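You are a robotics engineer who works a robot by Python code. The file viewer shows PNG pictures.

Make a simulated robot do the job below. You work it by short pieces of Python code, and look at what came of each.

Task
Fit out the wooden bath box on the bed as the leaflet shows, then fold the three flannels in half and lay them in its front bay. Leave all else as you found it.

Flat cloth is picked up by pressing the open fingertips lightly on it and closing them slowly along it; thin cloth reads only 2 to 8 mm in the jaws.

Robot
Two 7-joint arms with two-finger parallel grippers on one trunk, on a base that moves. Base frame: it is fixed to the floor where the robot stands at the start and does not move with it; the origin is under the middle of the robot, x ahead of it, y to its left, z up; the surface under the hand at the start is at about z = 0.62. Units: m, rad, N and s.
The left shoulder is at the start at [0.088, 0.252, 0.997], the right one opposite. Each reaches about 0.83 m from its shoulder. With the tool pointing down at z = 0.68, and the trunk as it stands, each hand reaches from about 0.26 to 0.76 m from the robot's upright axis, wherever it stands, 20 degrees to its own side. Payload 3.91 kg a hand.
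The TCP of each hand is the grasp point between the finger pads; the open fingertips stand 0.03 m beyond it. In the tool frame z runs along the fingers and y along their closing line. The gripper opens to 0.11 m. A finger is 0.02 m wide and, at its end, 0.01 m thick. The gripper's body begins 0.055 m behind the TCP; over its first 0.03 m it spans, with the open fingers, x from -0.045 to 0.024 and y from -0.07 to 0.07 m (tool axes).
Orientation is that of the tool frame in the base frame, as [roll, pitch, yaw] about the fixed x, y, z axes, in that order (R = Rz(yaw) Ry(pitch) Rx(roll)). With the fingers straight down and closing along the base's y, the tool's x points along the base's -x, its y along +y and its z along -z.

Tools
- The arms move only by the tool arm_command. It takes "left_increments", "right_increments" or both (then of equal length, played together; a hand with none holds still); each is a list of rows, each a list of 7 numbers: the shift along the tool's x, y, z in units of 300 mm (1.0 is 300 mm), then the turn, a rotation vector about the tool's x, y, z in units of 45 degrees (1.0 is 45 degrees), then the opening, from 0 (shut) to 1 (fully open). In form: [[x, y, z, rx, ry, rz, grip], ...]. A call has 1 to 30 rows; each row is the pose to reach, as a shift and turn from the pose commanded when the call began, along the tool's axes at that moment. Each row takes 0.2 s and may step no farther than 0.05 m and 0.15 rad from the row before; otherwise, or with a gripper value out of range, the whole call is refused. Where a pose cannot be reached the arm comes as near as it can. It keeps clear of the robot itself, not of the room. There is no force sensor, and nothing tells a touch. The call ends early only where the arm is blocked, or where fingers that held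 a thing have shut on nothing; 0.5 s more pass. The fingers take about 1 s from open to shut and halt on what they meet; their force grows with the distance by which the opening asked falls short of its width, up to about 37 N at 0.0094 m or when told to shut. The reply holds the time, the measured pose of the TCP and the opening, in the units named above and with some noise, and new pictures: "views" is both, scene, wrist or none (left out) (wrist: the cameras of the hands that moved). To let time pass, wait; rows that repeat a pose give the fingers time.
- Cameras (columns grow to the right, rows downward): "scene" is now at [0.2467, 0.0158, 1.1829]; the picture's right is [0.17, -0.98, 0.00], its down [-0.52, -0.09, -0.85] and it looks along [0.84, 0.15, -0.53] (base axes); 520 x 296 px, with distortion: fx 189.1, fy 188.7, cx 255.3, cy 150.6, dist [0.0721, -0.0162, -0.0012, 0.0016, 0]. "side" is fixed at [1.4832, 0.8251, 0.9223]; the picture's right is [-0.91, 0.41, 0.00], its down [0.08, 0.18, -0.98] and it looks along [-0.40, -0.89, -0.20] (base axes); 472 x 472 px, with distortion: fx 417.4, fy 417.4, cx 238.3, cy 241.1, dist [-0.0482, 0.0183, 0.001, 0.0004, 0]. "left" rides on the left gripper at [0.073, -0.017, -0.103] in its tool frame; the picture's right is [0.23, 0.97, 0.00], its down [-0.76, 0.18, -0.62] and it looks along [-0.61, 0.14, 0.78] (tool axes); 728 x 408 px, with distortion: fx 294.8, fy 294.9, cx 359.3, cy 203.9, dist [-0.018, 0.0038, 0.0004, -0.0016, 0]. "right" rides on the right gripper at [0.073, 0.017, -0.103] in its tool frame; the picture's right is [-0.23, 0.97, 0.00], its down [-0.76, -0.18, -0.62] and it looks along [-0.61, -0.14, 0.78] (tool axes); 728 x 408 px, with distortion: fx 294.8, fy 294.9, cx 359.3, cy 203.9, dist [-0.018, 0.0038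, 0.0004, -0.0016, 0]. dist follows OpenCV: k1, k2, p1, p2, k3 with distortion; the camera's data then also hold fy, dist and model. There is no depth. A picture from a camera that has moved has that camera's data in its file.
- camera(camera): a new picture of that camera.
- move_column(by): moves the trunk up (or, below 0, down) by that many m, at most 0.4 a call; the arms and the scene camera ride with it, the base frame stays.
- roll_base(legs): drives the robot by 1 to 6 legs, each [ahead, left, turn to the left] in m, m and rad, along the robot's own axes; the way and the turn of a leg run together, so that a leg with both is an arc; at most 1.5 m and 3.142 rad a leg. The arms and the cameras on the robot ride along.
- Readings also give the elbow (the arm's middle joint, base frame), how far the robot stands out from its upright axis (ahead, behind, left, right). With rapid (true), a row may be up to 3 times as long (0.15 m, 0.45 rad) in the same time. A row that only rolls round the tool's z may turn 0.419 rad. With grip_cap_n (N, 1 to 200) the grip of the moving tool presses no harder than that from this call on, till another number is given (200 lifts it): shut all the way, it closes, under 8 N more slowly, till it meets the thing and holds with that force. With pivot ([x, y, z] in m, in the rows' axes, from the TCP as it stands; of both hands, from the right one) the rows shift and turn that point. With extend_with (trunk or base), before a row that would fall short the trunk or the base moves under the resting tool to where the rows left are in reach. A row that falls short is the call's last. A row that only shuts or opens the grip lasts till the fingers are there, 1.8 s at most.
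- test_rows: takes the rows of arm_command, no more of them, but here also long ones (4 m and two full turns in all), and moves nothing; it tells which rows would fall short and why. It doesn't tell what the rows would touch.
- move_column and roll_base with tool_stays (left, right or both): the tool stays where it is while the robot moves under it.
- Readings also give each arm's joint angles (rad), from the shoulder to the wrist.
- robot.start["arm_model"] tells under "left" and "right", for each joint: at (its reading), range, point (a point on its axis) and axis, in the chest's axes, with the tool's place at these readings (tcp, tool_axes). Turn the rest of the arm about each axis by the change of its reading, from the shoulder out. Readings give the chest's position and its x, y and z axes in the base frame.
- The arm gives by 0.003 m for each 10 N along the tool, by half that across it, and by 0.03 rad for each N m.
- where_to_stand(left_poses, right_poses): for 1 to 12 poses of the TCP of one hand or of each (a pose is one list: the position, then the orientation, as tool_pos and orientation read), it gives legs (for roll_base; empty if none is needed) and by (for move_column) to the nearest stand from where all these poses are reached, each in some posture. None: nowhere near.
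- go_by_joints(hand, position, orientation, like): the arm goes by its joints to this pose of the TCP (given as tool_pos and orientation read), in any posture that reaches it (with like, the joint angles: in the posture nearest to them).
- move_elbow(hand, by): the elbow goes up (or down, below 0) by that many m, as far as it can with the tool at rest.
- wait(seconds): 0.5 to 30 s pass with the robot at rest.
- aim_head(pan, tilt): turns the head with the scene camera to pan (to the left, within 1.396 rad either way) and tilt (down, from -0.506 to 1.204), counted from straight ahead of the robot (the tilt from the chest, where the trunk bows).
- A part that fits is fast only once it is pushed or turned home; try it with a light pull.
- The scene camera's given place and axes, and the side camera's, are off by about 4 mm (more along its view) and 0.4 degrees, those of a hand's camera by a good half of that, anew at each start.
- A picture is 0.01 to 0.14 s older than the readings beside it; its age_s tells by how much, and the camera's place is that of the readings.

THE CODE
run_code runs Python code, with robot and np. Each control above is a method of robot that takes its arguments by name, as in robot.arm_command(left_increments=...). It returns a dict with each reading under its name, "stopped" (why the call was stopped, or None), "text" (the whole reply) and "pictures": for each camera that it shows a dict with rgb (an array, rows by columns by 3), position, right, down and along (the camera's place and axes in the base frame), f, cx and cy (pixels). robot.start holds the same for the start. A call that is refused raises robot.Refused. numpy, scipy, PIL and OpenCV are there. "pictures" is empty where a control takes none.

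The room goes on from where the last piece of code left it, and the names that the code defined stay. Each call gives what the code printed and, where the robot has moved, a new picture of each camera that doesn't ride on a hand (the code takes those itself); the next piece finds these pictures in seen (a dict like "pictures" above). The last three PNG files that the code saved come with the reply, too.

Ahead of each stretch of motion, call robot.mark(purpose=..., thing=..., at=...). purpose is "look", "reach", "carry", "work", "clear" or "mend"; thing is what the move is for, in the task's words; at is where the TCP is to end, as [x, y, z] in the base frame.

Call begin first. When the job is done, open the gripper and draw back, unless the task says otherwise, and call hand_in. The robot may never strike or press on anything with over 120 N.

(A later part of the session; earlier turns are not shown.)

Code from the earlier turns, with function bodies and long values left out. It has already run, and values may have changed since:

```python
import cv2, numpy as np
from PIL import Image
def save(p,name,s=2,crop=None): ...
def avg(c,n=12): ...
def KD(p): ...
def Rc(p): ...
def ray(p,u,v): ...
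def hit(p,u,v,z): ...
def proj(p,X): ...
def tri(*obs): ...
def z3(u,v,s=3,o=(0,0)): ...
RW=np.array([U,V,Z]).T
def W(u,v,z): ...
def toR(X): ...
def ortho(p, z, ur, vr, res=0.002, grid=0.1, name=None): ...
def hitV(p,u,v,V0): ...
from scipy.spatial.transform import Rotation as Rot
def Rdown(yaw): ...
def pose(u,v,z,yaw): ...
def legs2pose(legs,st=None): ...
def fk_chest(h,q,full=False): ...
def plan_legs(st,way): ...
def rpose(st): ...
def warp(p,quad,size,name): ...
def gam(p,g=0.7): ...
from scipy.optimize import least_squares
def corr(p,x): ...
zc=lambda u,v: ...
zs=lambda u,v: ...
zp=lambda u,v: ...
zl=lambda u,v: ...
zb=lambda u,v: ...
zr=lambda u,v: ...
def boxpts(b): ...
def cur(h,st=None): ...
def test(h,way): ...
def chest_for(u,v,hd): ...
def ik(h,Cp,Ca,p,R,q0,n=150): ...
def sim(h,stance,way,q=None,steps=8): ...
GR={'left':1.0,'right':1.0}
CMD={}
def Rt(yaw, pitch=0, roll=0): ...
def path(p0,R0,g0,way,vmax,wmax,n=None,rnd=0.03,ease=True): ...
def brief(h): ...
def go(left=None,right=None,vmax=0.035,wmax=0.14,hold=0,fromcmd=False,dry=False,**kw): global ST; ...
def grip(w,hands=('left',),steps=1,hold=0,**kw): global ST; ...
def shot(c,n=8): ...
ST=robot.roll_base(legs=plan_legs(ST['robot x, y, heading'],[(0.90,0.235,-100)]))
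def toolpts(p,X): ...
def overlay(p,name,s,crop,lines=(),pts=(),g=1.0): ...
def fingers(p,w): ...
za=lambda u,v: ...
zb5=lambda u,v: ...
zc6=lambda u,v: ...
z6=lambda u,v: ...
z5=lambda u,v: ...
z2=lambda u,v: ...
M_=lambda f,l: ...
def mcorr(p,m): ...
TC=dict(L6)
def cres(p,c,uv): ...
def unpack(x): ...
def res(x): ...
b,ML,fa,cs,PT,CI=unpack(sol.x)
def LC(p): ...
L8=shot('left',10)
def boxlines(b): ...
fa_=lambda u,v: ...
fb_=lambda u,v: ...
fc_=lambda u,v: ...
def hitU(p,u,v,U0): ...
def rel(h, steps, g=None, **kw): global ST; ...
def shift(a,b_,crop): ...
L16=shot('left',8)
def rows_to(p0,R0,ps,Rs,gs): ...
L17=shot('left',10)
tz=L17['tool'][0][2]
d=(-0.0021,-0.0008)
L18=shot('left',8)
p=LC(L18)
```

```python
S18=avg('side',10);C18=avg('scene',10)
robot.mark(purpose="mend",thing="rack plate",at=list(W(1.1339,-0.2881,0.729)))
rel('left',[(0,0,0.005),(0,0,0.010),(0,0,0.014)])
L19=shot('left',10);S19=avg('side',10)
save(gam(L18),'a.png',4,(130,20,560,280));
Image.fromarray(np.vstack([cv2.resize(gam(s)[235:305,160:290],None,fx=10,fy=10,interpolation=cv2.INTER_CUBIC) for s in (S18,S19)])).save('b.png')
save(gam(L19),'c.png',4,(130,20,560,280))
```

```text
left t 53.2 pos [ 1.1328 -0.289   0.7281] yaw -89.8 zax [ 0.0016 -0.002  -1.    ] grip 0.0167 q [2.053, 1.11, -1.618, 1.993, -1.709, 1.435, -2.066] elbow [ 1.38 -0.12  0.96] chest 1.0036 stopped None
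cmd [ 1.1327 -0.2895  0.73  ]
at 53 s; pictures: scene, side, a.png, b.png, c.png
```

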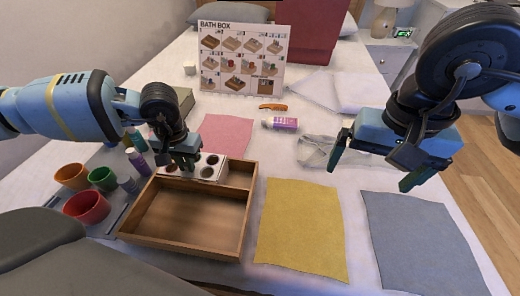

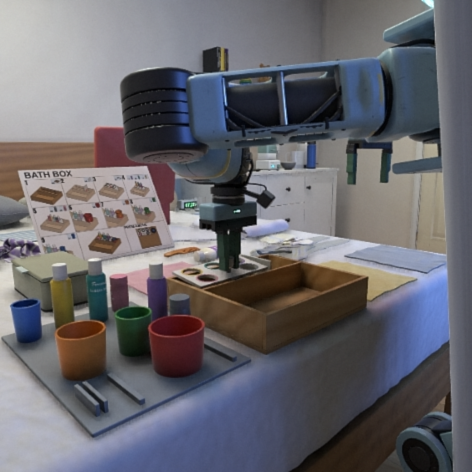

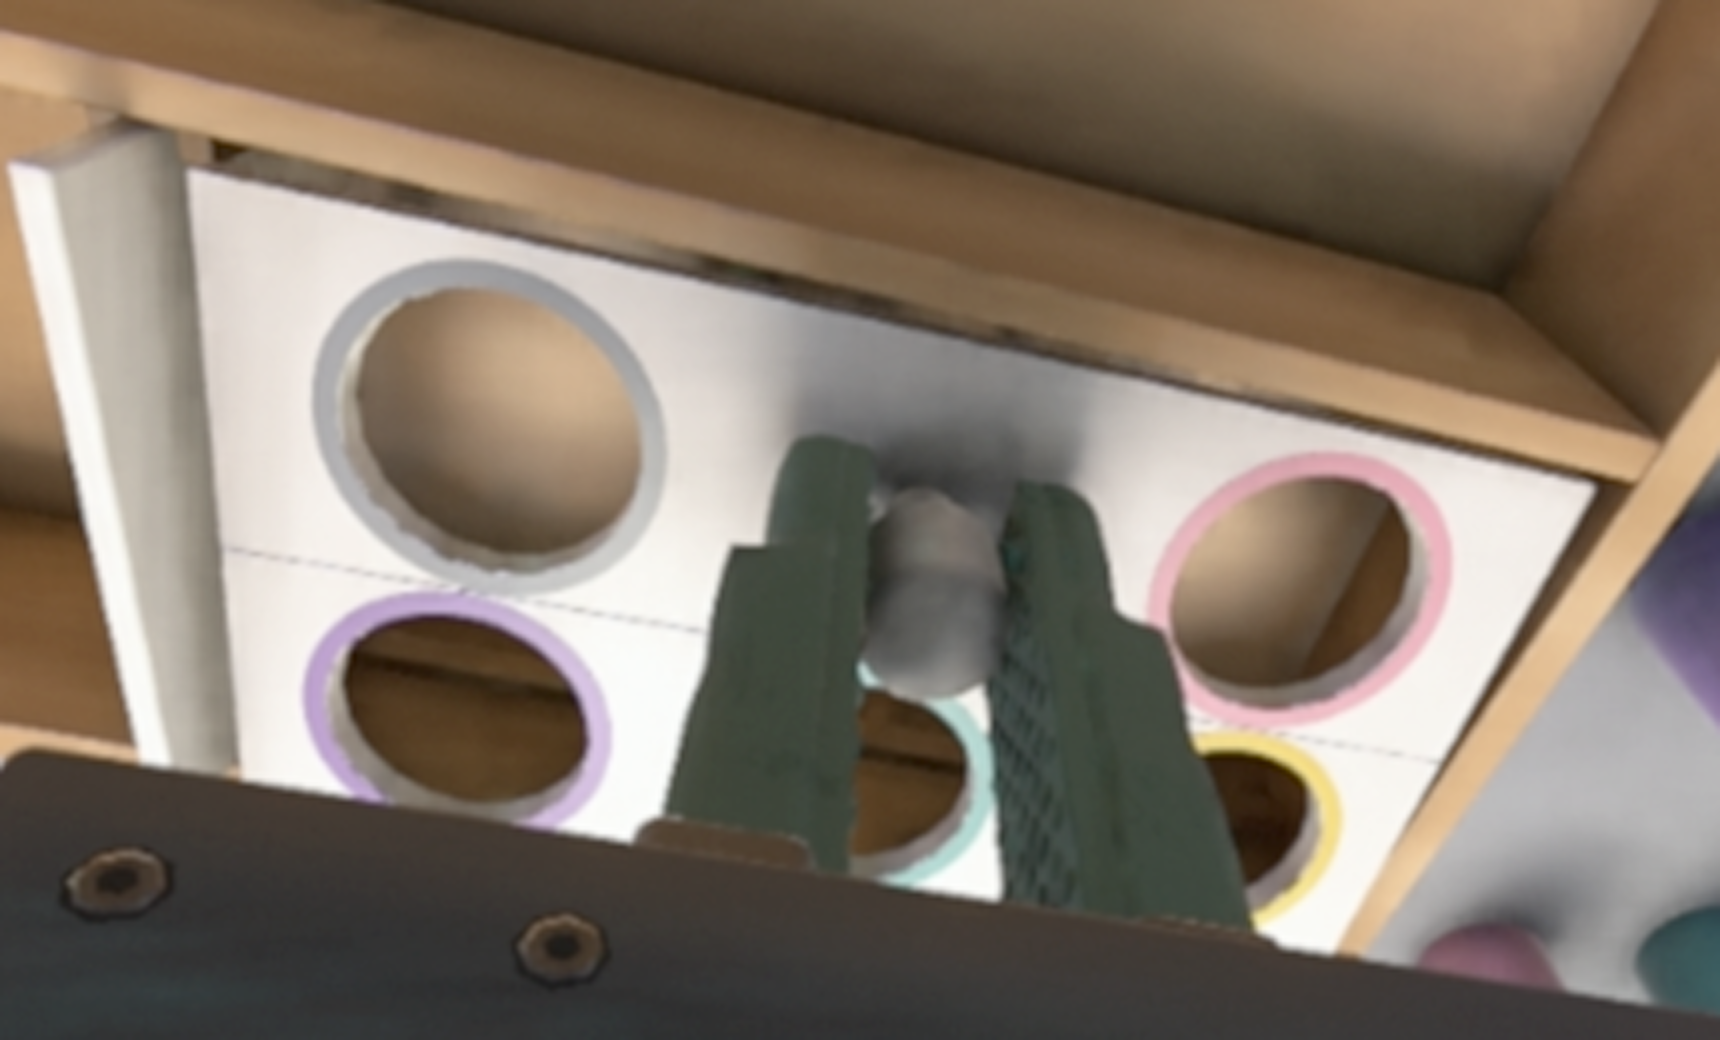

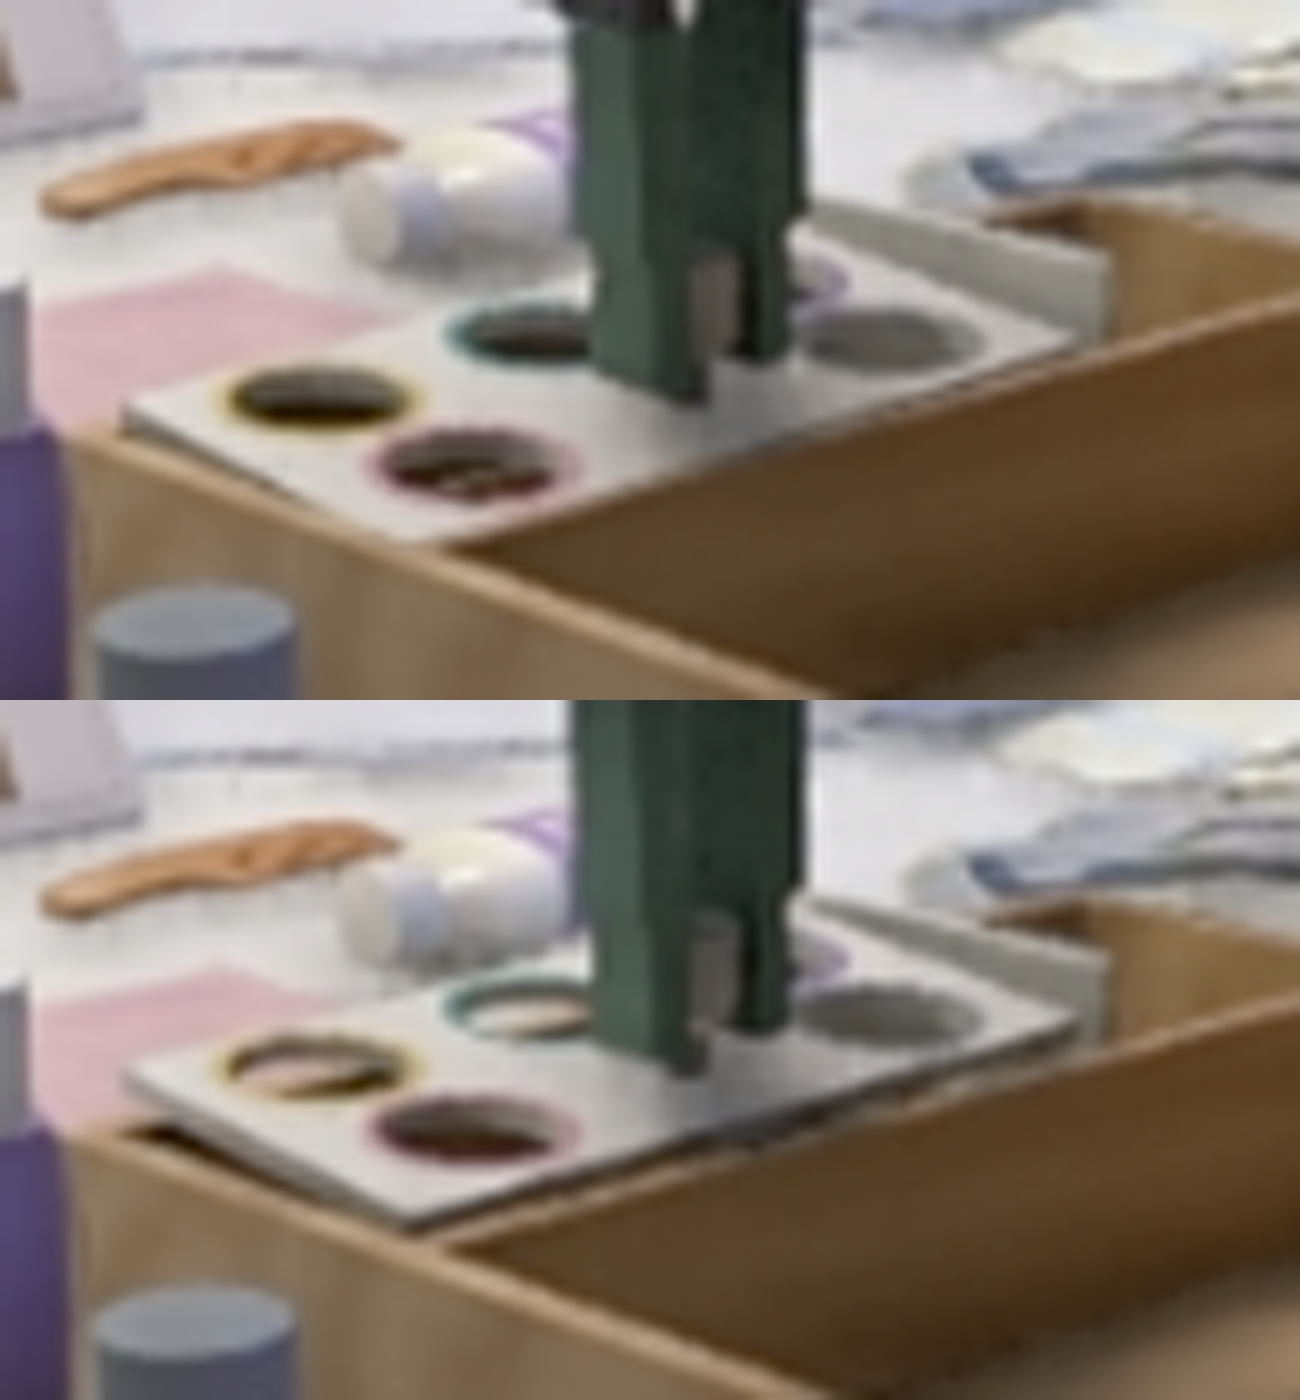

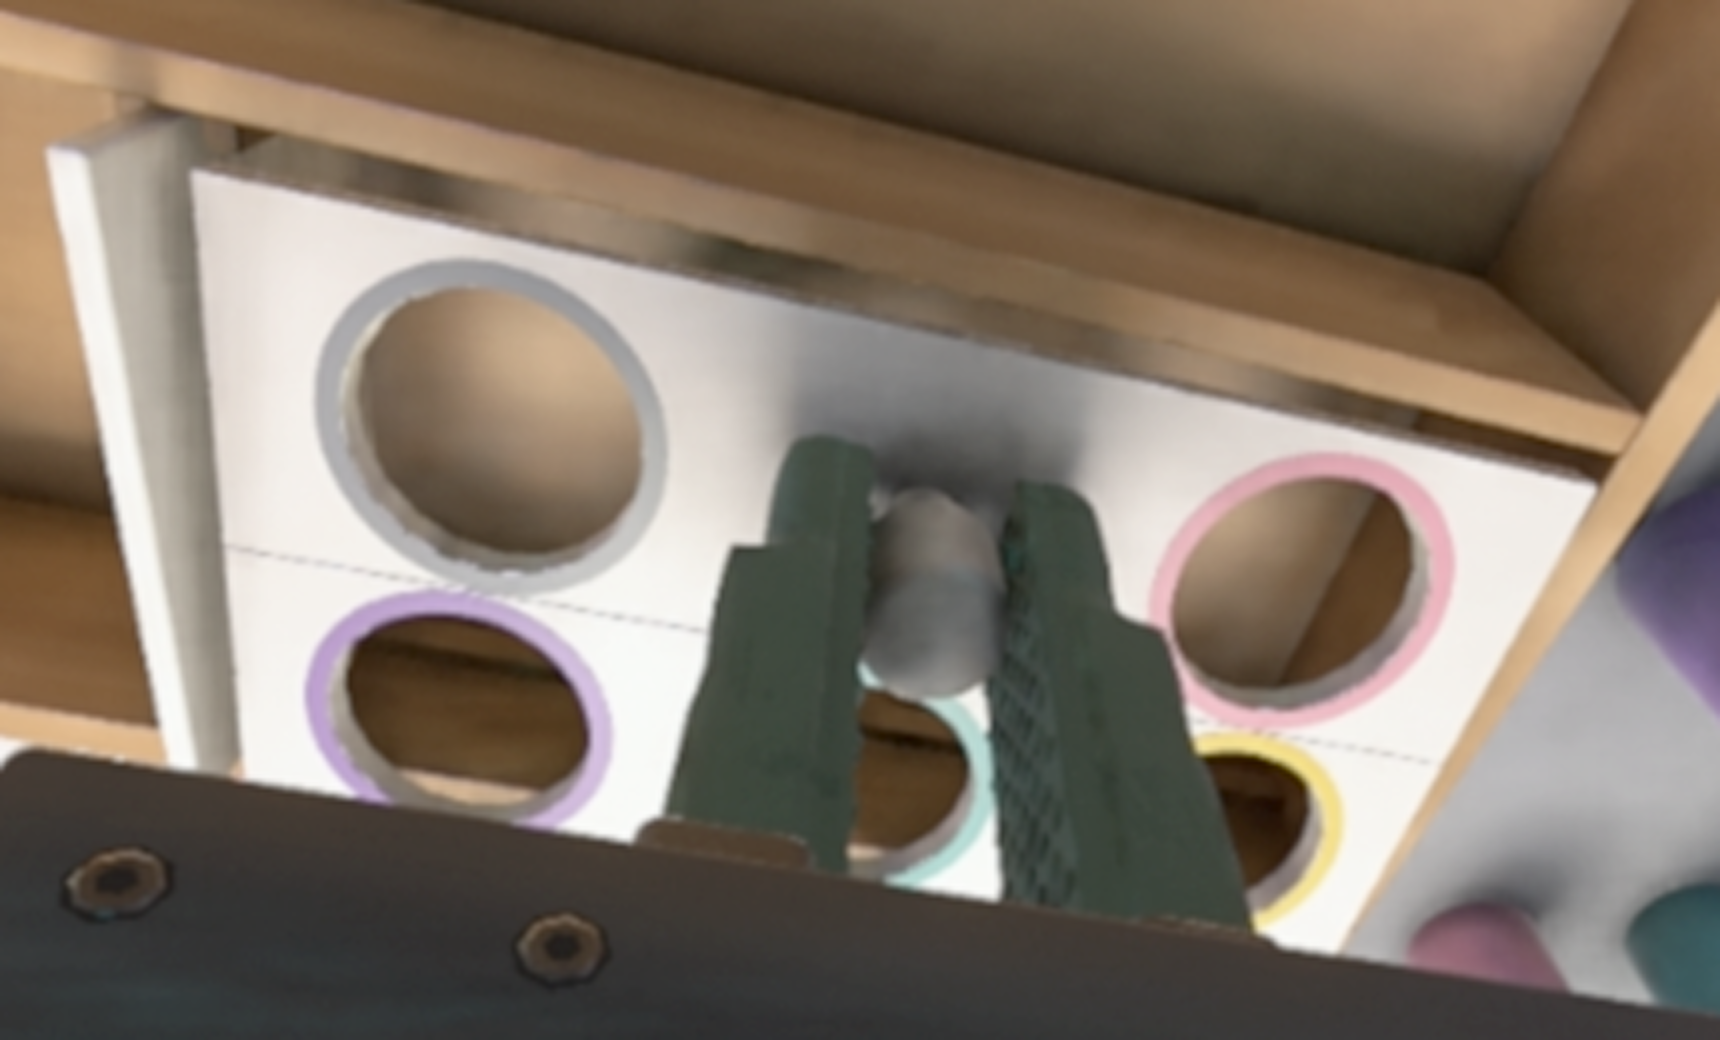

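```python
from scipy.ndimage import map_coordinates
def seg(a,b_,step=0.003):
    a=np.array(a,float);b_=np.array(b_,float);n=max(2,int(np.linalg.norm(b_-a)/step));t=(b_-a)/np.linalg.norm(b_-a)
    return np.linspace(a,b_,n),np.tile(t,(n,1))
def circ(c,r,n=48,a0=0,a1=360):
    th=np.radians(np.linspace(a0,a1,n,endpoint=False));return np.c_[c[0]+r*np.cos(th),c[1]+r*np.sin(th),np.full(n,c[2])],np.c_[-np.sin(th),np.cos(th),0*th]
def cat(l):return np.vstack([x[0] for x in l]),np.vstack([x[1] for x in l])
def gmask(w):
    m=np.zeros((408,728),np.uint8)
    cv2.fillPoly(m,[np.array([(0,408),(0,352),(64,280),(134,202),(590,273),(645,350),(690,408)])],1)
    tc=mcorr(TC,ML)
    for s in(-1,1):
        Q=[[x,s*(w/2+y),z] for x in(-0.011,0.011) for y,z in((-0.001,0.031),(0.011,0.031),(0.016,0.008),(0.022,-0.055),(-0.001,-0.055))]
        cv2.fillConvexPoly(m,cv2.convexHull(proj(tc,Q).astype(np.float32)).astype(np.int32),1)
    return cv2.dilate(m,np.ones((5,5),np.uint8))
def track(p,model,x0,sig,mask=None,searches=(5,3,2,1.5),thr=4,name=None,crop=None,s=4):
    im=cv2.GaussianBlur((255*(p['rgb']/255.)**0.8).astype(np.float32),(0,0),0.5);x=np.array(x0,float);H,Wd=im.shape[:2]
    for sr in searches:
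        X,T=model(x);uv=proj(p,X);t=proj(p,X+T*1e-4)-uv;t/=np.linalg.norm(t,axis=1)[:,None];nr=np.c_[-t[:,1],t[:,0]]
        ok=(uv[:,0]>3)&(uv[:,0]<Wd-4)&(uv[:,1]>3)&(uv[:,1]<H-4)
        if mask is not None: ok&=mask[np.clip(uv[:,1].round().astype(int),0,H-1),np.clip(uv[:,0].round().astype(int),0,Wd-1)]==0
        o=np.arange(-sr-0.5,sr+0.51,0.125)
        pr=0
        for dt in(-1,0,1):
            Q=uv[:,None,:]+nr[:,None,:]*o[None,:,None]+t[:,None,:]*dt
            pr=pr+np.stack([map_coordinates(im[...,c],[Q[...,1],Q[...,0]],order=1,mode='nearest') for c in range(3)],-1)/3
        g=np.linalg.norm(pr[:,8:]-pr[:,:-8],axis=-1);oo=o[4:-4]
        k=np.argmax(g*np.exp(-0.25*(oo/sr)**2),1);ok&=(g.max(1)>thr)&(k>0)&(k<len(oo)-1)
        m=uv+nr*oo[k][:,None]
        f=lambda y:np.r_[(((proj(p,model(y)[0])-m)*nr).sum(1))[ok]/0.4,(y-x0)/sig]
        so=least_squares(f,x,loss='cauchy',x_scale=np.array(sig),max_nfev=30);x=so.x
    r=so.fun[:ok.sum()]*0.4
    print('n',ok.sum(),'med |r| px %.2f'%np.median(abs(r)))
    if name:
        crop=crop or (0,0,Wd,H);I=cv2.resize(np.ascontiguousarray(gam(p,0.8)[crop[1]:crop[3],crop[0]:crop[2]]),None,fx=s,fy=s,interpolation=cv2.INTER_CUBIC)
        for a,o_ in zip((proj(p,model(x)[0])-crop[:2]+.5)*s-.5,ok):cv2.circle(I,(int(round(a[0])),int(round(a[1]))),1,(255,0,0) if o_ else (0,200,255),-1)
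        Image.fromarray(I).save(name)
    return x
def rigid(x):return Rot.from_euler('xyz',x[3:6]).as_matrix(),np.array(x[:3])
def toW(M,x):
    R,t=rigid(x);return (M[0]@R.T+t)@RW.T,(M[1]@R.T)@RW.T
# plate in its placed orientation: origin top centre
HOLES={'yellow':(0.058,-0.022),'teal':(0,-0.022),'purple':(-0.058,-0.022),'pink':(0.055,0.0215),'grey':(-0.055,0.0215)}
PL=cat([seg((-.0888,.0464,0),(.0888,.0464,0)),seg((-.0888,.0464,0),(-.0888,-.04,0)),seg((.0888,.0464,0),(.0888,-.04,0))]+[circ((*c,0),0.0213) for c in HOLES.values()])
mk=gmask(0.0167);mk[140:200,342:385]=1
xp17=track(LC(L17),lambda x:toW(PL,x),[1.1355,-0.3104,0.6975,0,0,0.005],[.003]*3+[.05]*3,mk,name='a.png',crop=(130,20,560,280))
print(xp17[:3],np.degrees(xp17[3:]))
xp19=track(LC(L19),lambda x:toW(PL,x),[1.1325,-0.3115,0.6925,-0.09,0.01,0.01],[.005]*3+[.1]*3,mk,searches=(8,5,3,2,1.5),name='b.png',crop=(130,20,560,280))
print(xp19[:3],np.degrees(xp19[3:]))
```

```text
n 247 med |r| px 0.23
[ 1.1359 -0.3104  0.6975] [0.0727 0.2756 0.1964]
n 233 med |r| px 0.26
[ 1.1327 -0.313   0.693 ] [-5.9516  1.354   0.0449]
at 53 s; pictures: a.png, b.png
```

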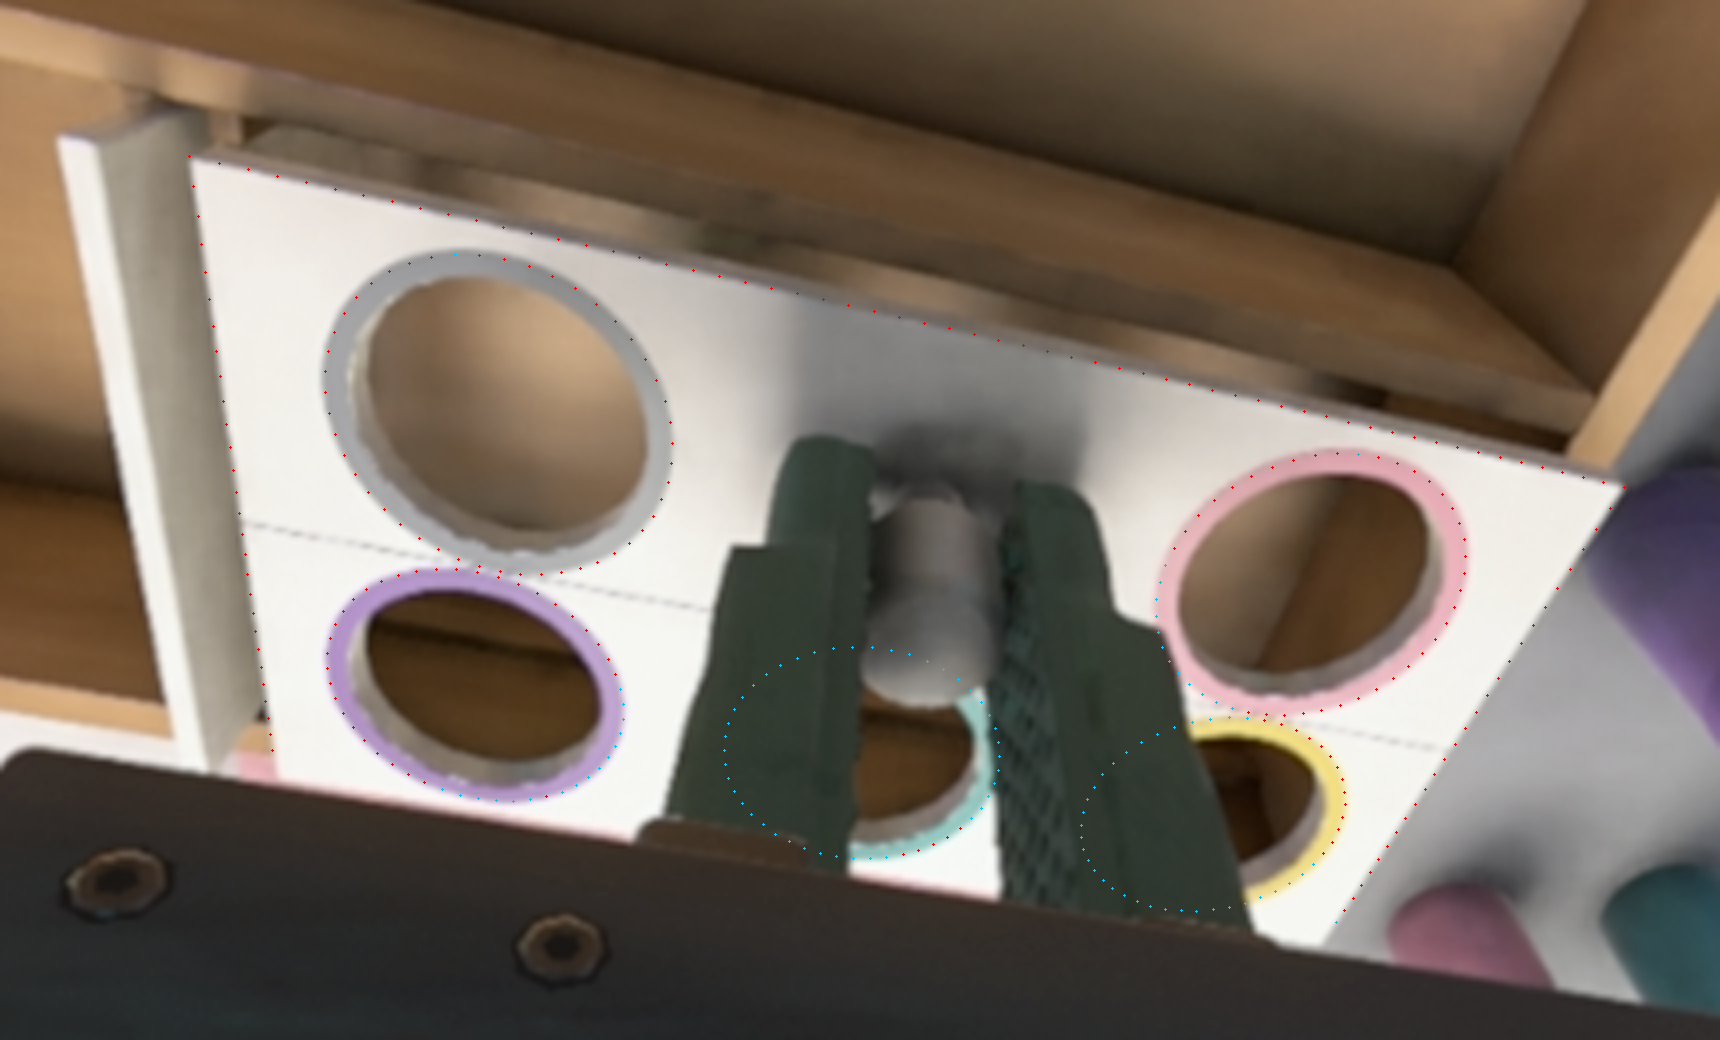

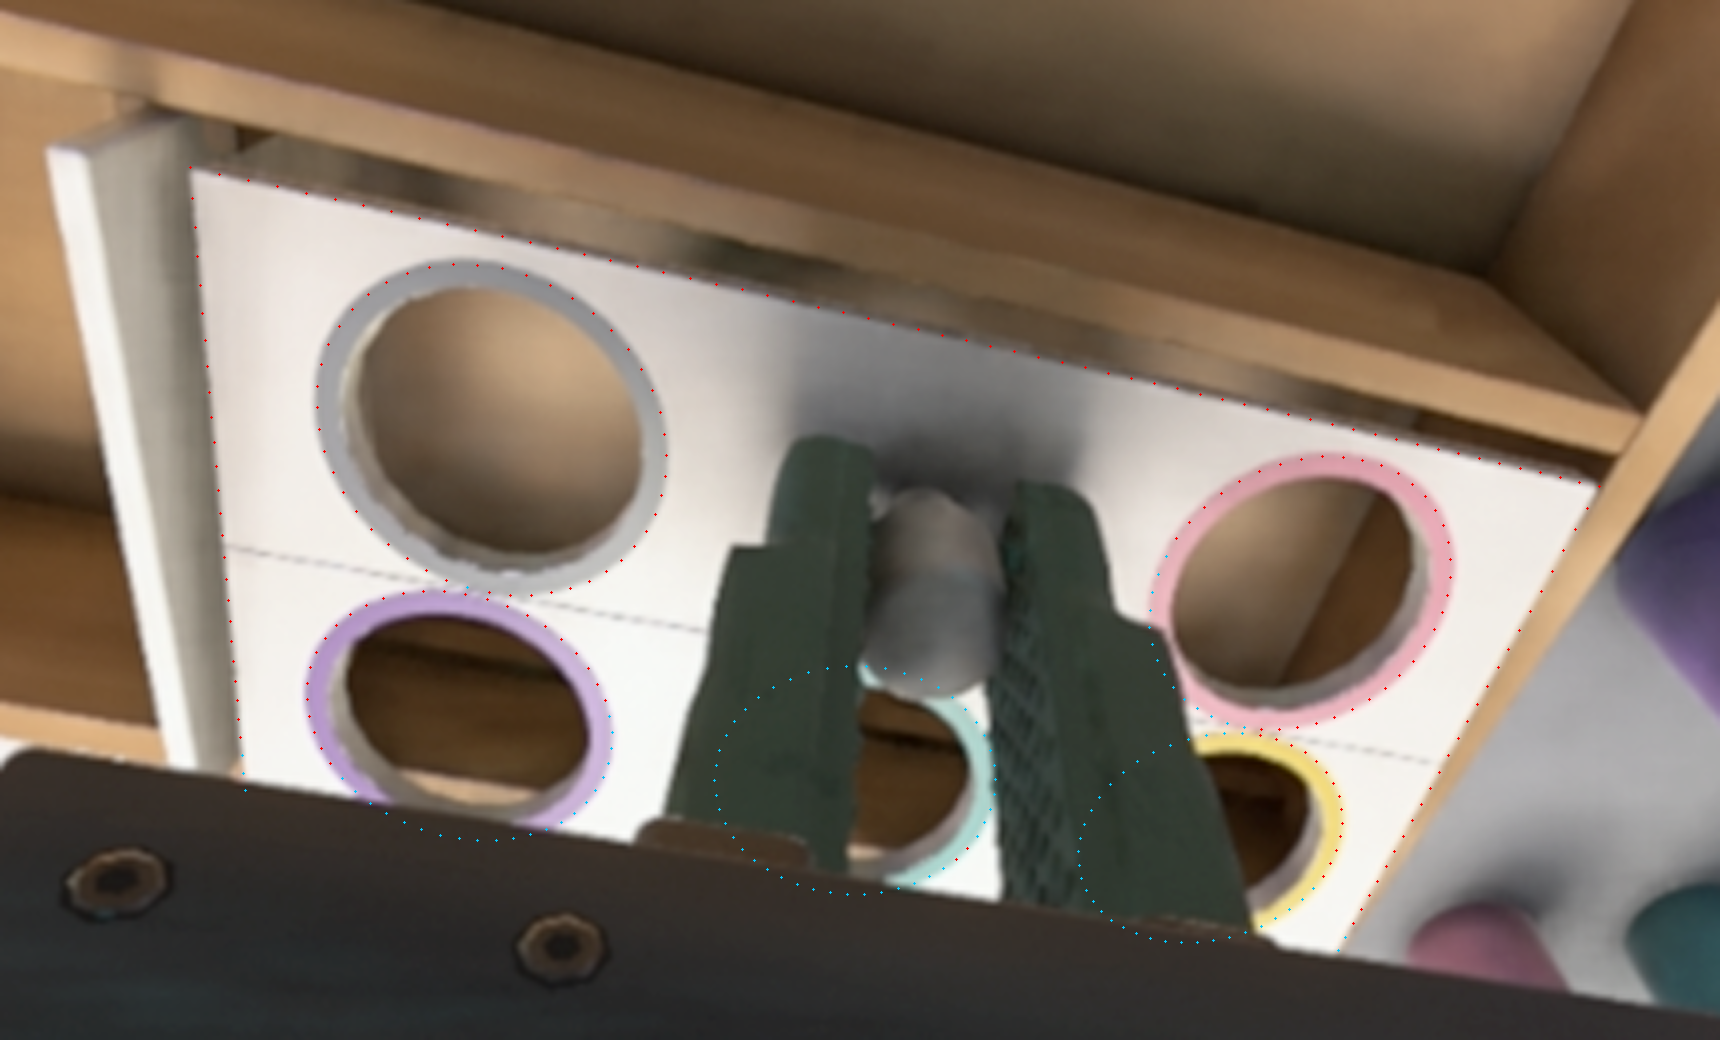

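```python
# box model: origin = middle of the middle wall's back edge, at top; params: pose(6), Lin, Wbay, tmid, tside, tback
def boxM(x,parts):
    Li,Wb,tm,ts,tb=x[6:11];h=Li/2;l=[]
    for k,a,b_ in parts:
        if k=='midB':l.append(seg((a,0,0),(b_,0,0)))
        if k=='midF':l.append((lambda s:(s[0]+[0,tm,0],s[1]))(seg((a,0,0),(b_,0,0))))
        if k=='backI':l.append((lambda s:(s[0]+[0,-Wb,0],s[1]))(seg((a,0,0),(b_,0,0))))
        if k=='backO':l.append((lambda s:(s[0]+[0,-Wb-tb,0],s[1]))(seg((a,0,0),(b_,0,0))))
        for n,u in(('PI',h),('PO',h+ts),('MI',-h),('MO',-h-ts)):
            if k==n:l.append((lambda s:(s[0]+[u,0,0],s[1]))(seg((0,a,0),(0,b_,0))))
    return toW(cat(l),x)
sg=[.003,.003,.003,.003,.003,.01,.0003,.002,.002,.002,.002]
d0=[0.282,0.095,0.006,0.0075,0.0075]
p8=[('midB',-.135,.135),('midF',-.135,.135),('backI',-.135,-.06),('backI',-.035,.135),('PI',-.09,.1),('PO',-.09,.1),('MI',-.09,.1),('MO',-.09,.1)]
x8=track(LC(L8),lambda x:boxM(x,p8),[1.0848,-0.2632,0.6812,0,0,0]+d0,sg,gmask(0.004),searches=(2,1.5,1.5),name='a.png',crop=(0,0,600,280),s=3);print(x8)
p17=[('midB',-.135,.135),('midF',-.135,.135),('backI',-.135,-.065),('backO',-.135,-.065),('PI',.0,.1),('PO',.0,.1),('MI',-.09,.1),('MO',-.09,.1)]
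x17=track(LC(L17),lambda x:boxM(x,p17),[1.0833,-0.2637,0.6822,0,0,0]+d0,sg,gmask(0.017),searches=(2,1.5,1.5));print(x17)
x19=track(LC(L19),lambda x:boxM(x,p17),[1.0833,-0.2637,0.6822,0,0,0]+d0,sg,gmask(0.017),searches=(2,1.5,1.5),name='b.png',crop=(0,0,640,280),s=3);print(x19)
```

```text
n 353 med |r| px 0.11
[ 1.0847 -0.2629  0.6809 -0.0067 -0.0006 -0.0012  0.282   0.0955  0.0063
  0.008   0.0075]
n 259 med |r| px 0.13
[ 1.0839 -0.2634  0.6819 -0.002   0.0039  0.0004  0.282   0.0961  0.0057
  0.0078  0.0076]
n 249 med |r| px 0.12
[ 1.084  -0.2633  0.682  -0.002   0.0039 -0.      0.282   0.0962  0.0057
  0.0079  0.0075]
at 53 s; pictures: a.png, b.png
```

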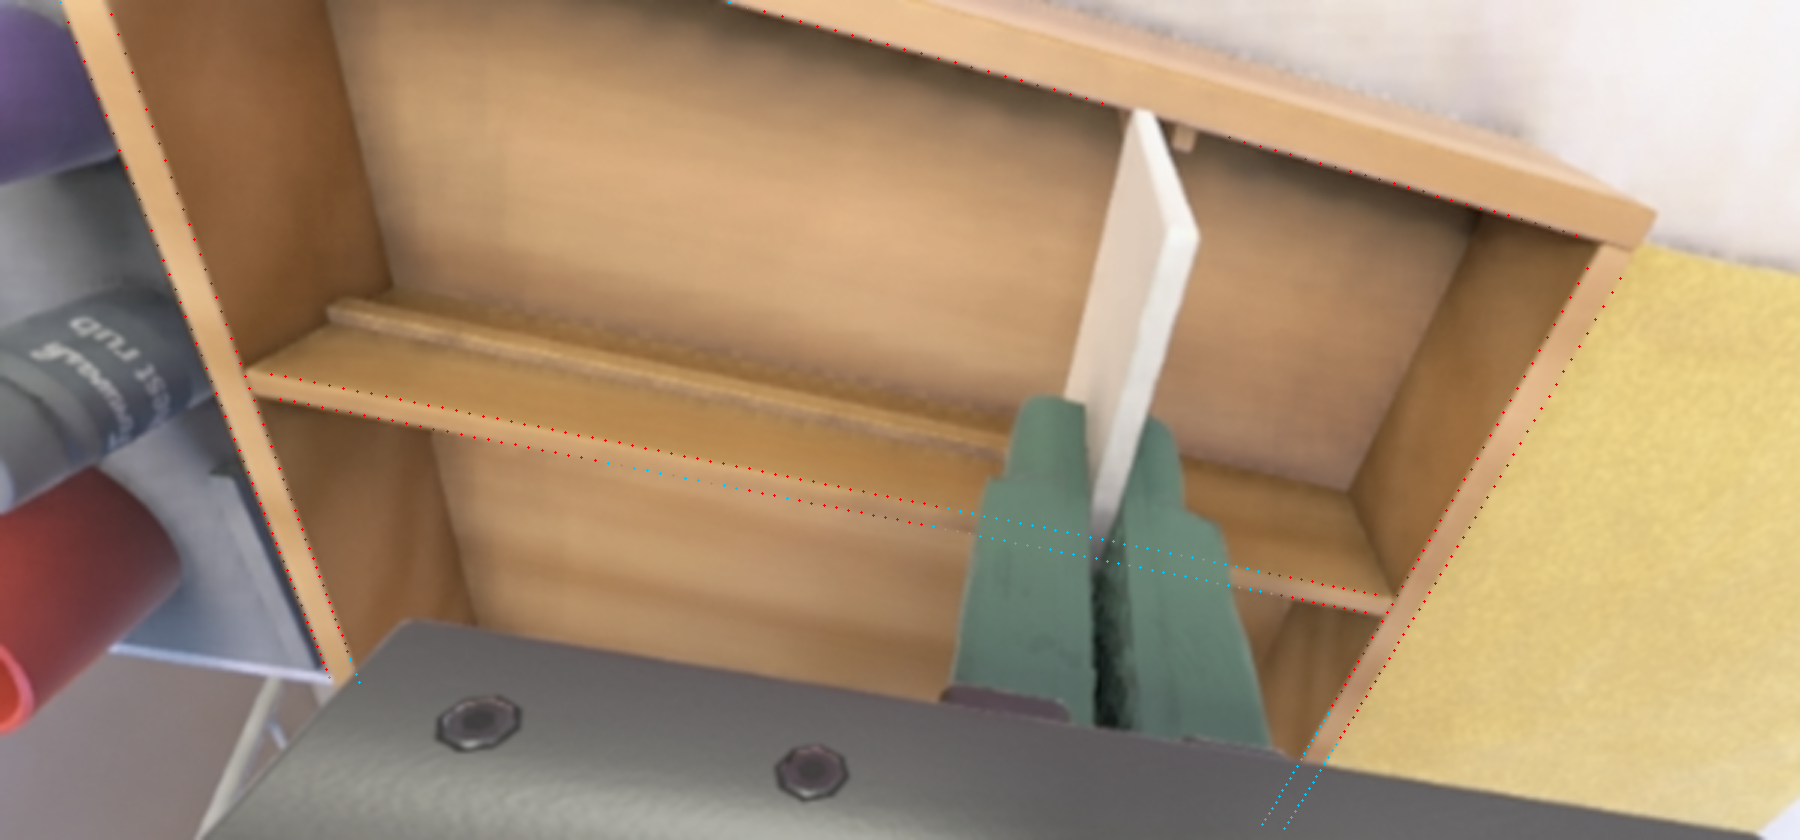

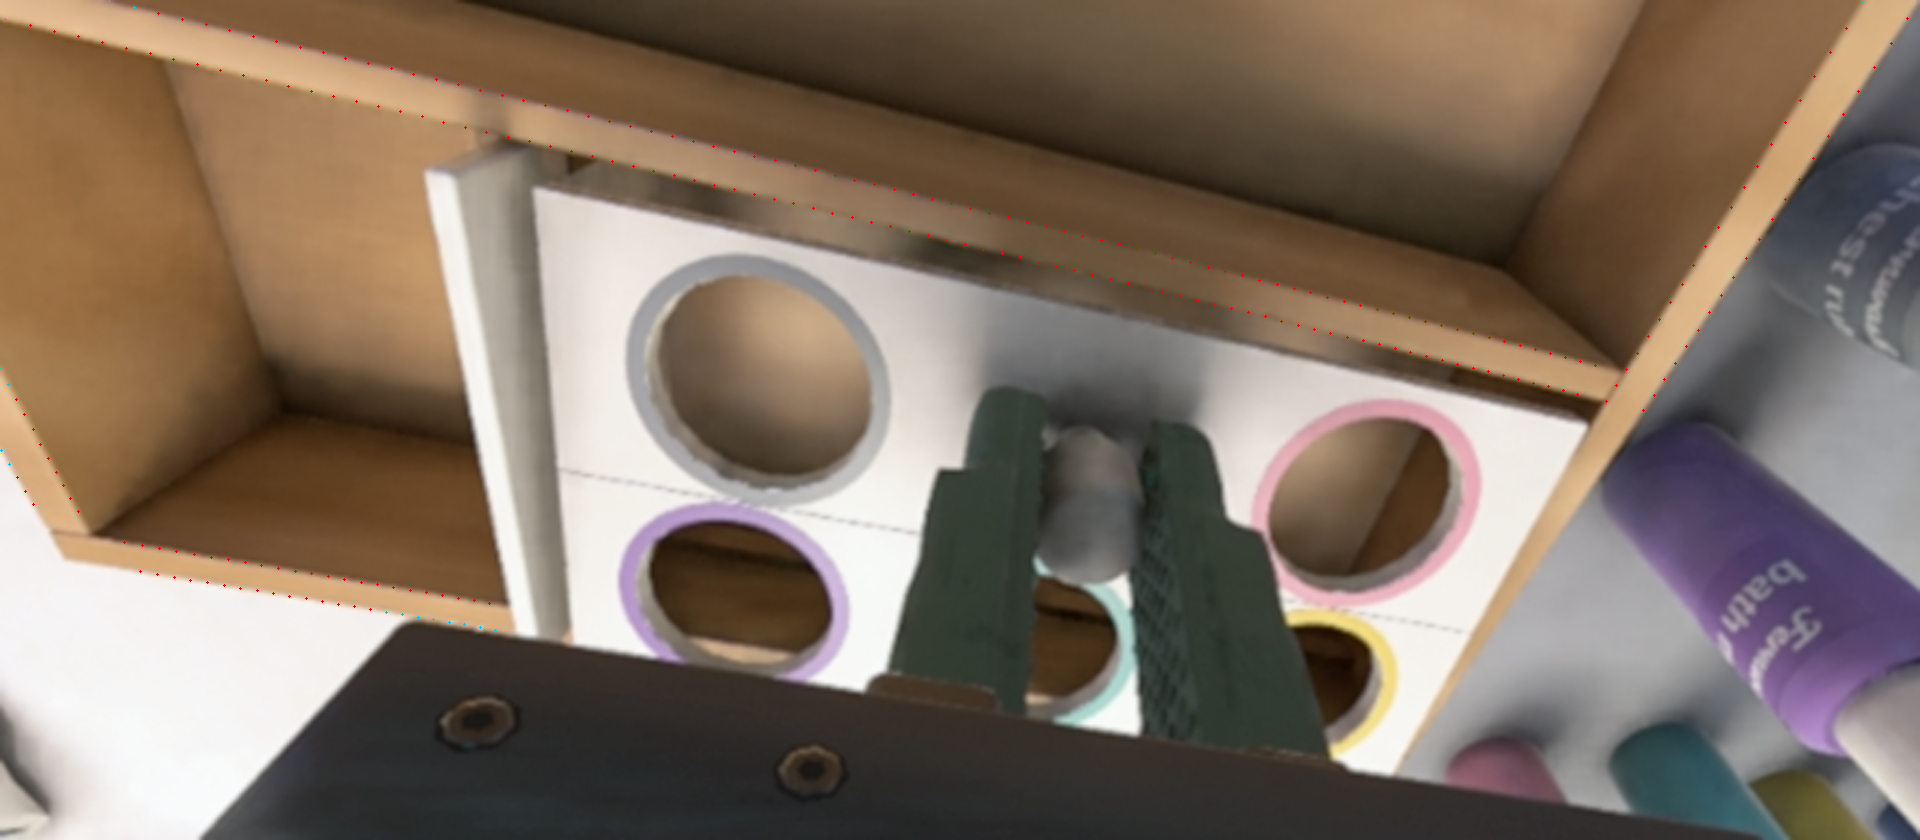

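```python
xp18=track(LC(L18),lambda x:toW(PL,x),[1.1335,-0.3125,0.687,-0.11,0.03,0.0],[.005]*3+[.1]*3,mk,searches=(5,3,2,1.5));print(xp18[:3],np.degrees(xp18[3:]))
x18=track(LC(L18),lambda x:boxM(x,p17),[1.0833,-0.2637,0.6822,0,0,0]+d0,sg,gmask(0.017),searches=(2,1.5,1.5));print(x18)
Rp,tp=rigid(xp18);Rb,tb=rigid(x18)
for c in [(.0888,.0464),(-.0888,.0464),(.0888,-.0464),(-.0888,-.0464)]:print(c,Rb.T@(Rp@np.array([*c,0])+tp-tb),Rb.T@(Rp@np.array([*c,-0.006])+tp-tb))
save(gam(C18),'a.png',12,(145,135,265,205))
S17=None
p=LC(L16);ortho(p,L16['tool'][0][2]-0.038,(1.31,1.53),(-0.38,-0.25),0.00016,grid=0.01,name='b.png');
```

```text
n 234 med |r| px 0.16
[ 1.1332 -0.3123  0.6872] [-6.0449  2.1616  0.0609]
n 237 med |r| px 0.11
[ 1.0836 -0.2635  0.682  -0.0019  0.001   0.0005  0.282   0.0964  0.0057
  0.0078  0.0075]
(0.0888, 0.0464) [ 0.1381 -0.0027 -0.0029] [ 0.1379 -0.0033 -0.0088]
(-0.0888, 0.0464) [-0.0394 -0.0028  0.0037] [-0.0396 -0.0034 -0.0023]
(0.0888, -0.0464) [ 0.1385 -0.095   0.0067] [ 0.1383 -0.0956  0.0008]
(-0.0888, -0.0464) [-0.039  -0.0951  0.0133] [-0.0392 -0.0957  0.0073]
at 53 s; pictures: a.png, b.png
```

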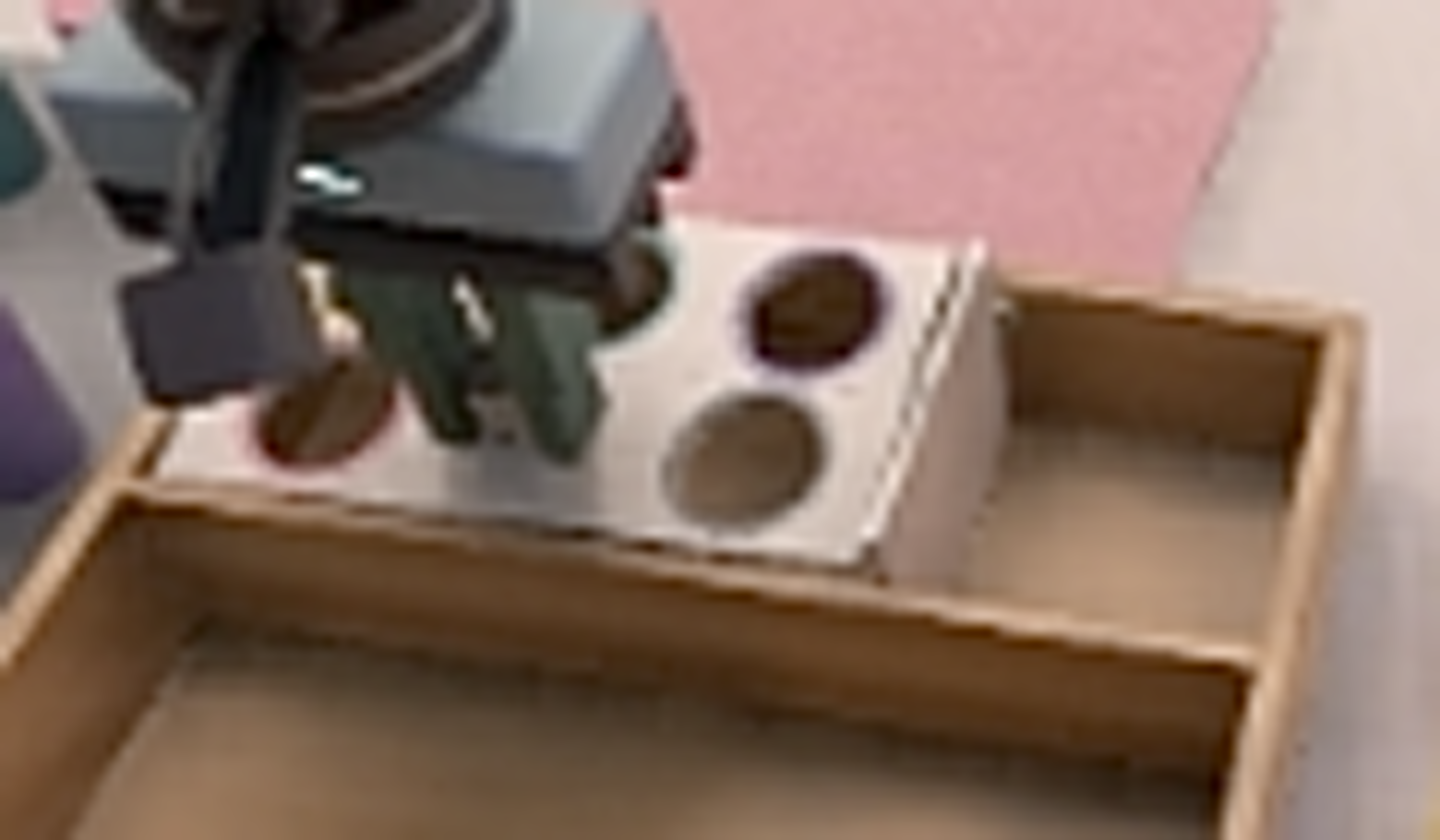

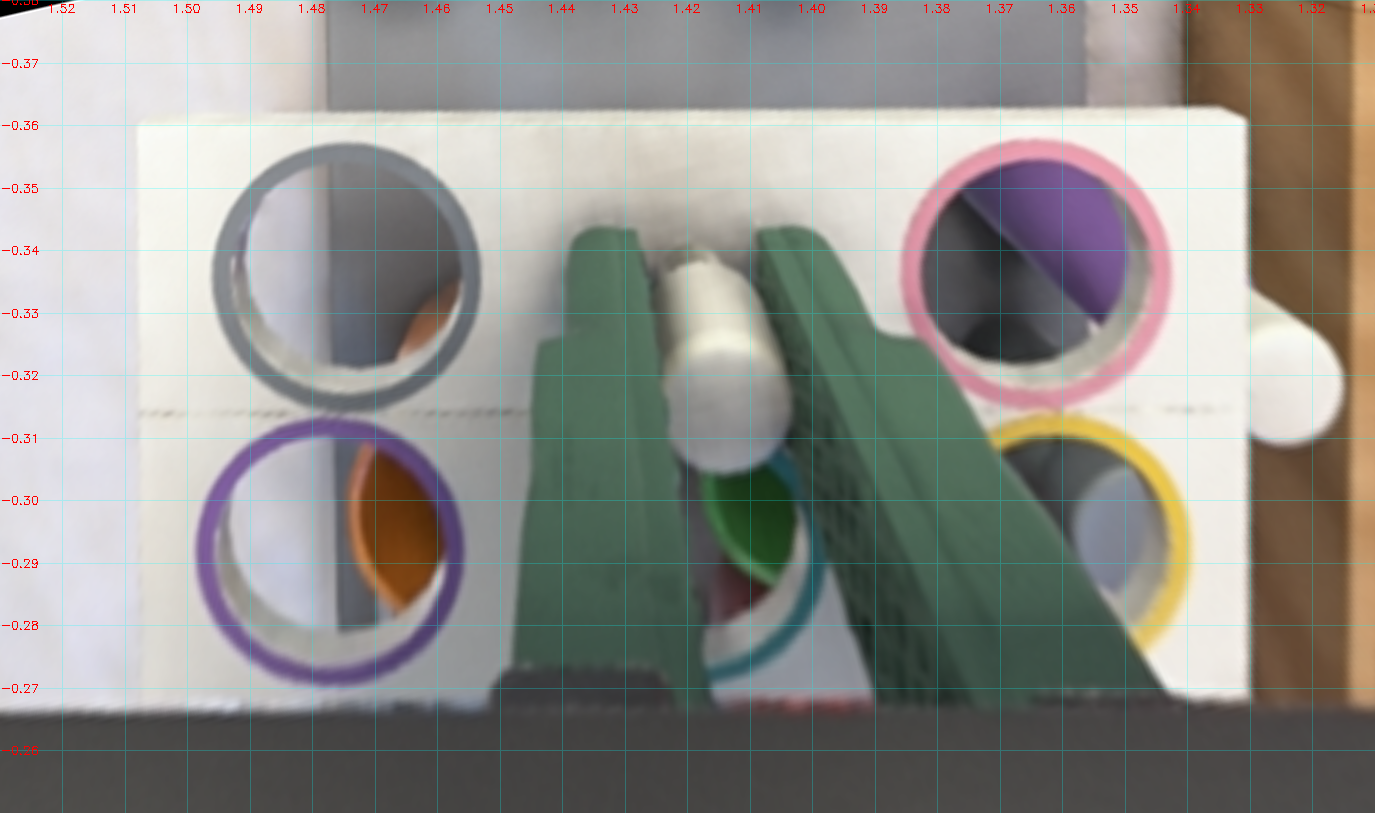

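```python
KS=0.090/0.0888
PL2=(PL[0]*KS,PL[1])
def fitboth(L_,xp0,xb0,parts=p17):
    p=LC(L_)
    xp=track(p,lambda x:toW(PL2,x),xp0,[.005]*3+[.1]*3,mk,searches=(5,3,2,1.5))
    xb=track(p,lambda x:boxM(x,parts),xb0,sg,gmask(0.017),searches=(3,2,1.5))
    Rp,tp=rigid(xp);Rb,tb=rigid(xb)
    print('plate',xp[:3],np.degrees(xp[3:]),'box',xb[:3],np.degrees(xb[3:6]),xb[6:8])
    for c in [(.09,.047),(-.09,.047),(.09,-.047),(-.09,-.047)]:print(c,Rb.T@(Rp@np.array([*c,-0.005])+tp-tb))
    return xp,xb
xp,xb=fitboth(L19,xp19+[0,-0.001,-0.002,0,0,0],x19)
def move_part(xp,xdes,n=5,h='left'):
    global ST
    t0,R0=cur(h);Rp,tp=rigid(xp);Rd,td=rigid(xdes)
    rv=Rot.from_matrix(Rd@Rp.T).as_rotvec();ps=[];Rs=[]
    for s in np.linspace(0,1,n+1)[1:]:
        D=RW@Rot.from_rotvec(rv*s).as_matrix()@RW.T
        ps.append(RW@(tp+(td-tp)*s)+D@(t0-RW@tp));Rs.append(D@R0)
    ST=robot.arm_command(views='none',**{h+'_increments':rows_to(t0,R0,ps,Rs,[GR[h]]*n)});CMD[h]=(ps[-1],Rs[-1]);brief(h);print('cmd',toR(ps[-1]))
xdes=np.array([xb[0]+0.0502,xb[1]-0.0478,xb[2]+0.0075,0,0,xb[5]])
move_part(xp,xdes)
L20=shot('left',10);xp,xb=fitboth(L20,xdes,xb)
```

```text
n 233 med |r| px 0.26
n 249 med |r| px 0.13
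plate [ 1.1329 -0.3142  0.6911] [-5.9635  1.3484  0.0465] box [ 1.0841 -0.2633  0.6819] [-0.1576  0.2528 -0.006 ] [0.282  0.0961]
(0.09, 0.047) [ 0.1385 -0.0046 -0.0022]
(-0.09, 0.047) [-0.0414 -0.0048  0.0013]
(0.09, -0.047) [ 0.1388 -0.0981  0.0073]
(-0.09, -0.047) [-0.0412 -0.0983  0.0108]
left t 54.4 pos [ 1.1335 -0.2898  0.729 ] yaw -90.2 zax [ 0.0249  0.0977 -0.9949] grip 0.0167 q [2.079, 1.066, -1.648, 1.913, -1.618, 1.489, -2.117] elbow [ 1.37 -0.13  0.97] chest 1.0051 stopped None
cmd [ 1.1334 -0.2899  0.7288]
n 234 med |r| px 0.23
n 215 med |r| px 0.12
plate [ 1.1341 -0.3113  0.6896] [-0.2018  0.0703 -0.3045] box [ 1.0842 -0.2634  0.6816] [-0.1665  0.2296  0.0388] [0.282  0.0959]
(0.09, 0.047) [ 0.1402 -0.0015  0.0033]
(-0.09, 0.047) [-0.0398 -0.0004  0.0028]
(0.09, -0.047) [ 0.1396 -0.0955  0.0034]
(-0.09, -0.047) [-0.0404 -0.0944  0.0029]
at 54 s; pictures: scene, side
```

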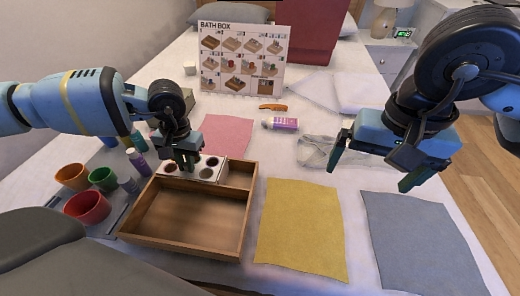

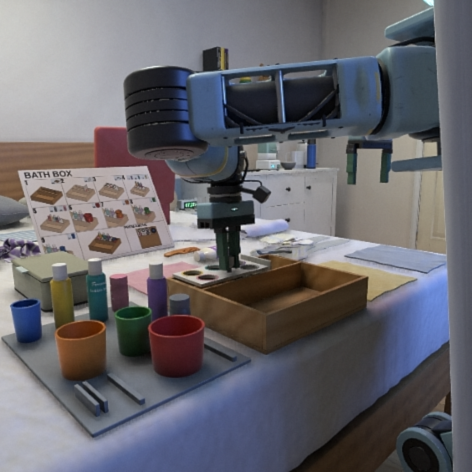

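```python
robot.mark(purpose="carry",thing="rack plate",at=list(W(1.1337,-0.2898,0.697)))
rel('left',[(0.0003,0.0001,-0.001,0.35),(0.0003,0.0001,-0.002,0.35),(0.0003,0.0001,-0.0035,0.35),(0.0003,0.0001,-0.005,0.35)])
L21=shot('left',10);xp,xb=fitboth(L21,xp+[0,0,-0.005,0,0,0.005],xb)
```

```text
left t 55.6 pos [ 1.1343 -0.2894  0.7247] yaw -89.6 zax [ 0.024  0.097 -0.995] grip 0.0167 q [2.07, 1.066, -1.648, 1.909, -1.623, 1.482, -2.112] elbow [ 1.37 -0.13  0.97] chest 1.005 stopped None
cmd [ 1.1337 -0.2898  0.7238]
n 233 med |r| px 0.25
n 205 med |r| px 0.12
plate [ 1.1351 -0.311   0.6852] [-0.108   0.0696  0.1659] box [ 1.0841 -0.2632  0.6818] [-0.1935  0.2103  0.0239] [0.282  0.0961]
(0.09, 0.047) [ 0.1409 -0.0005 -0.0012]
(-0.09, 0.047) [-0.0391 -0.001  -0.0017]
(0.09, -0.047) [ 0.1411 -0.0945 -0.0013]
(-0.09, -0.047) [-0.0389 -0.095  -0.0018]
at 56 s; pictures: scene, side
```

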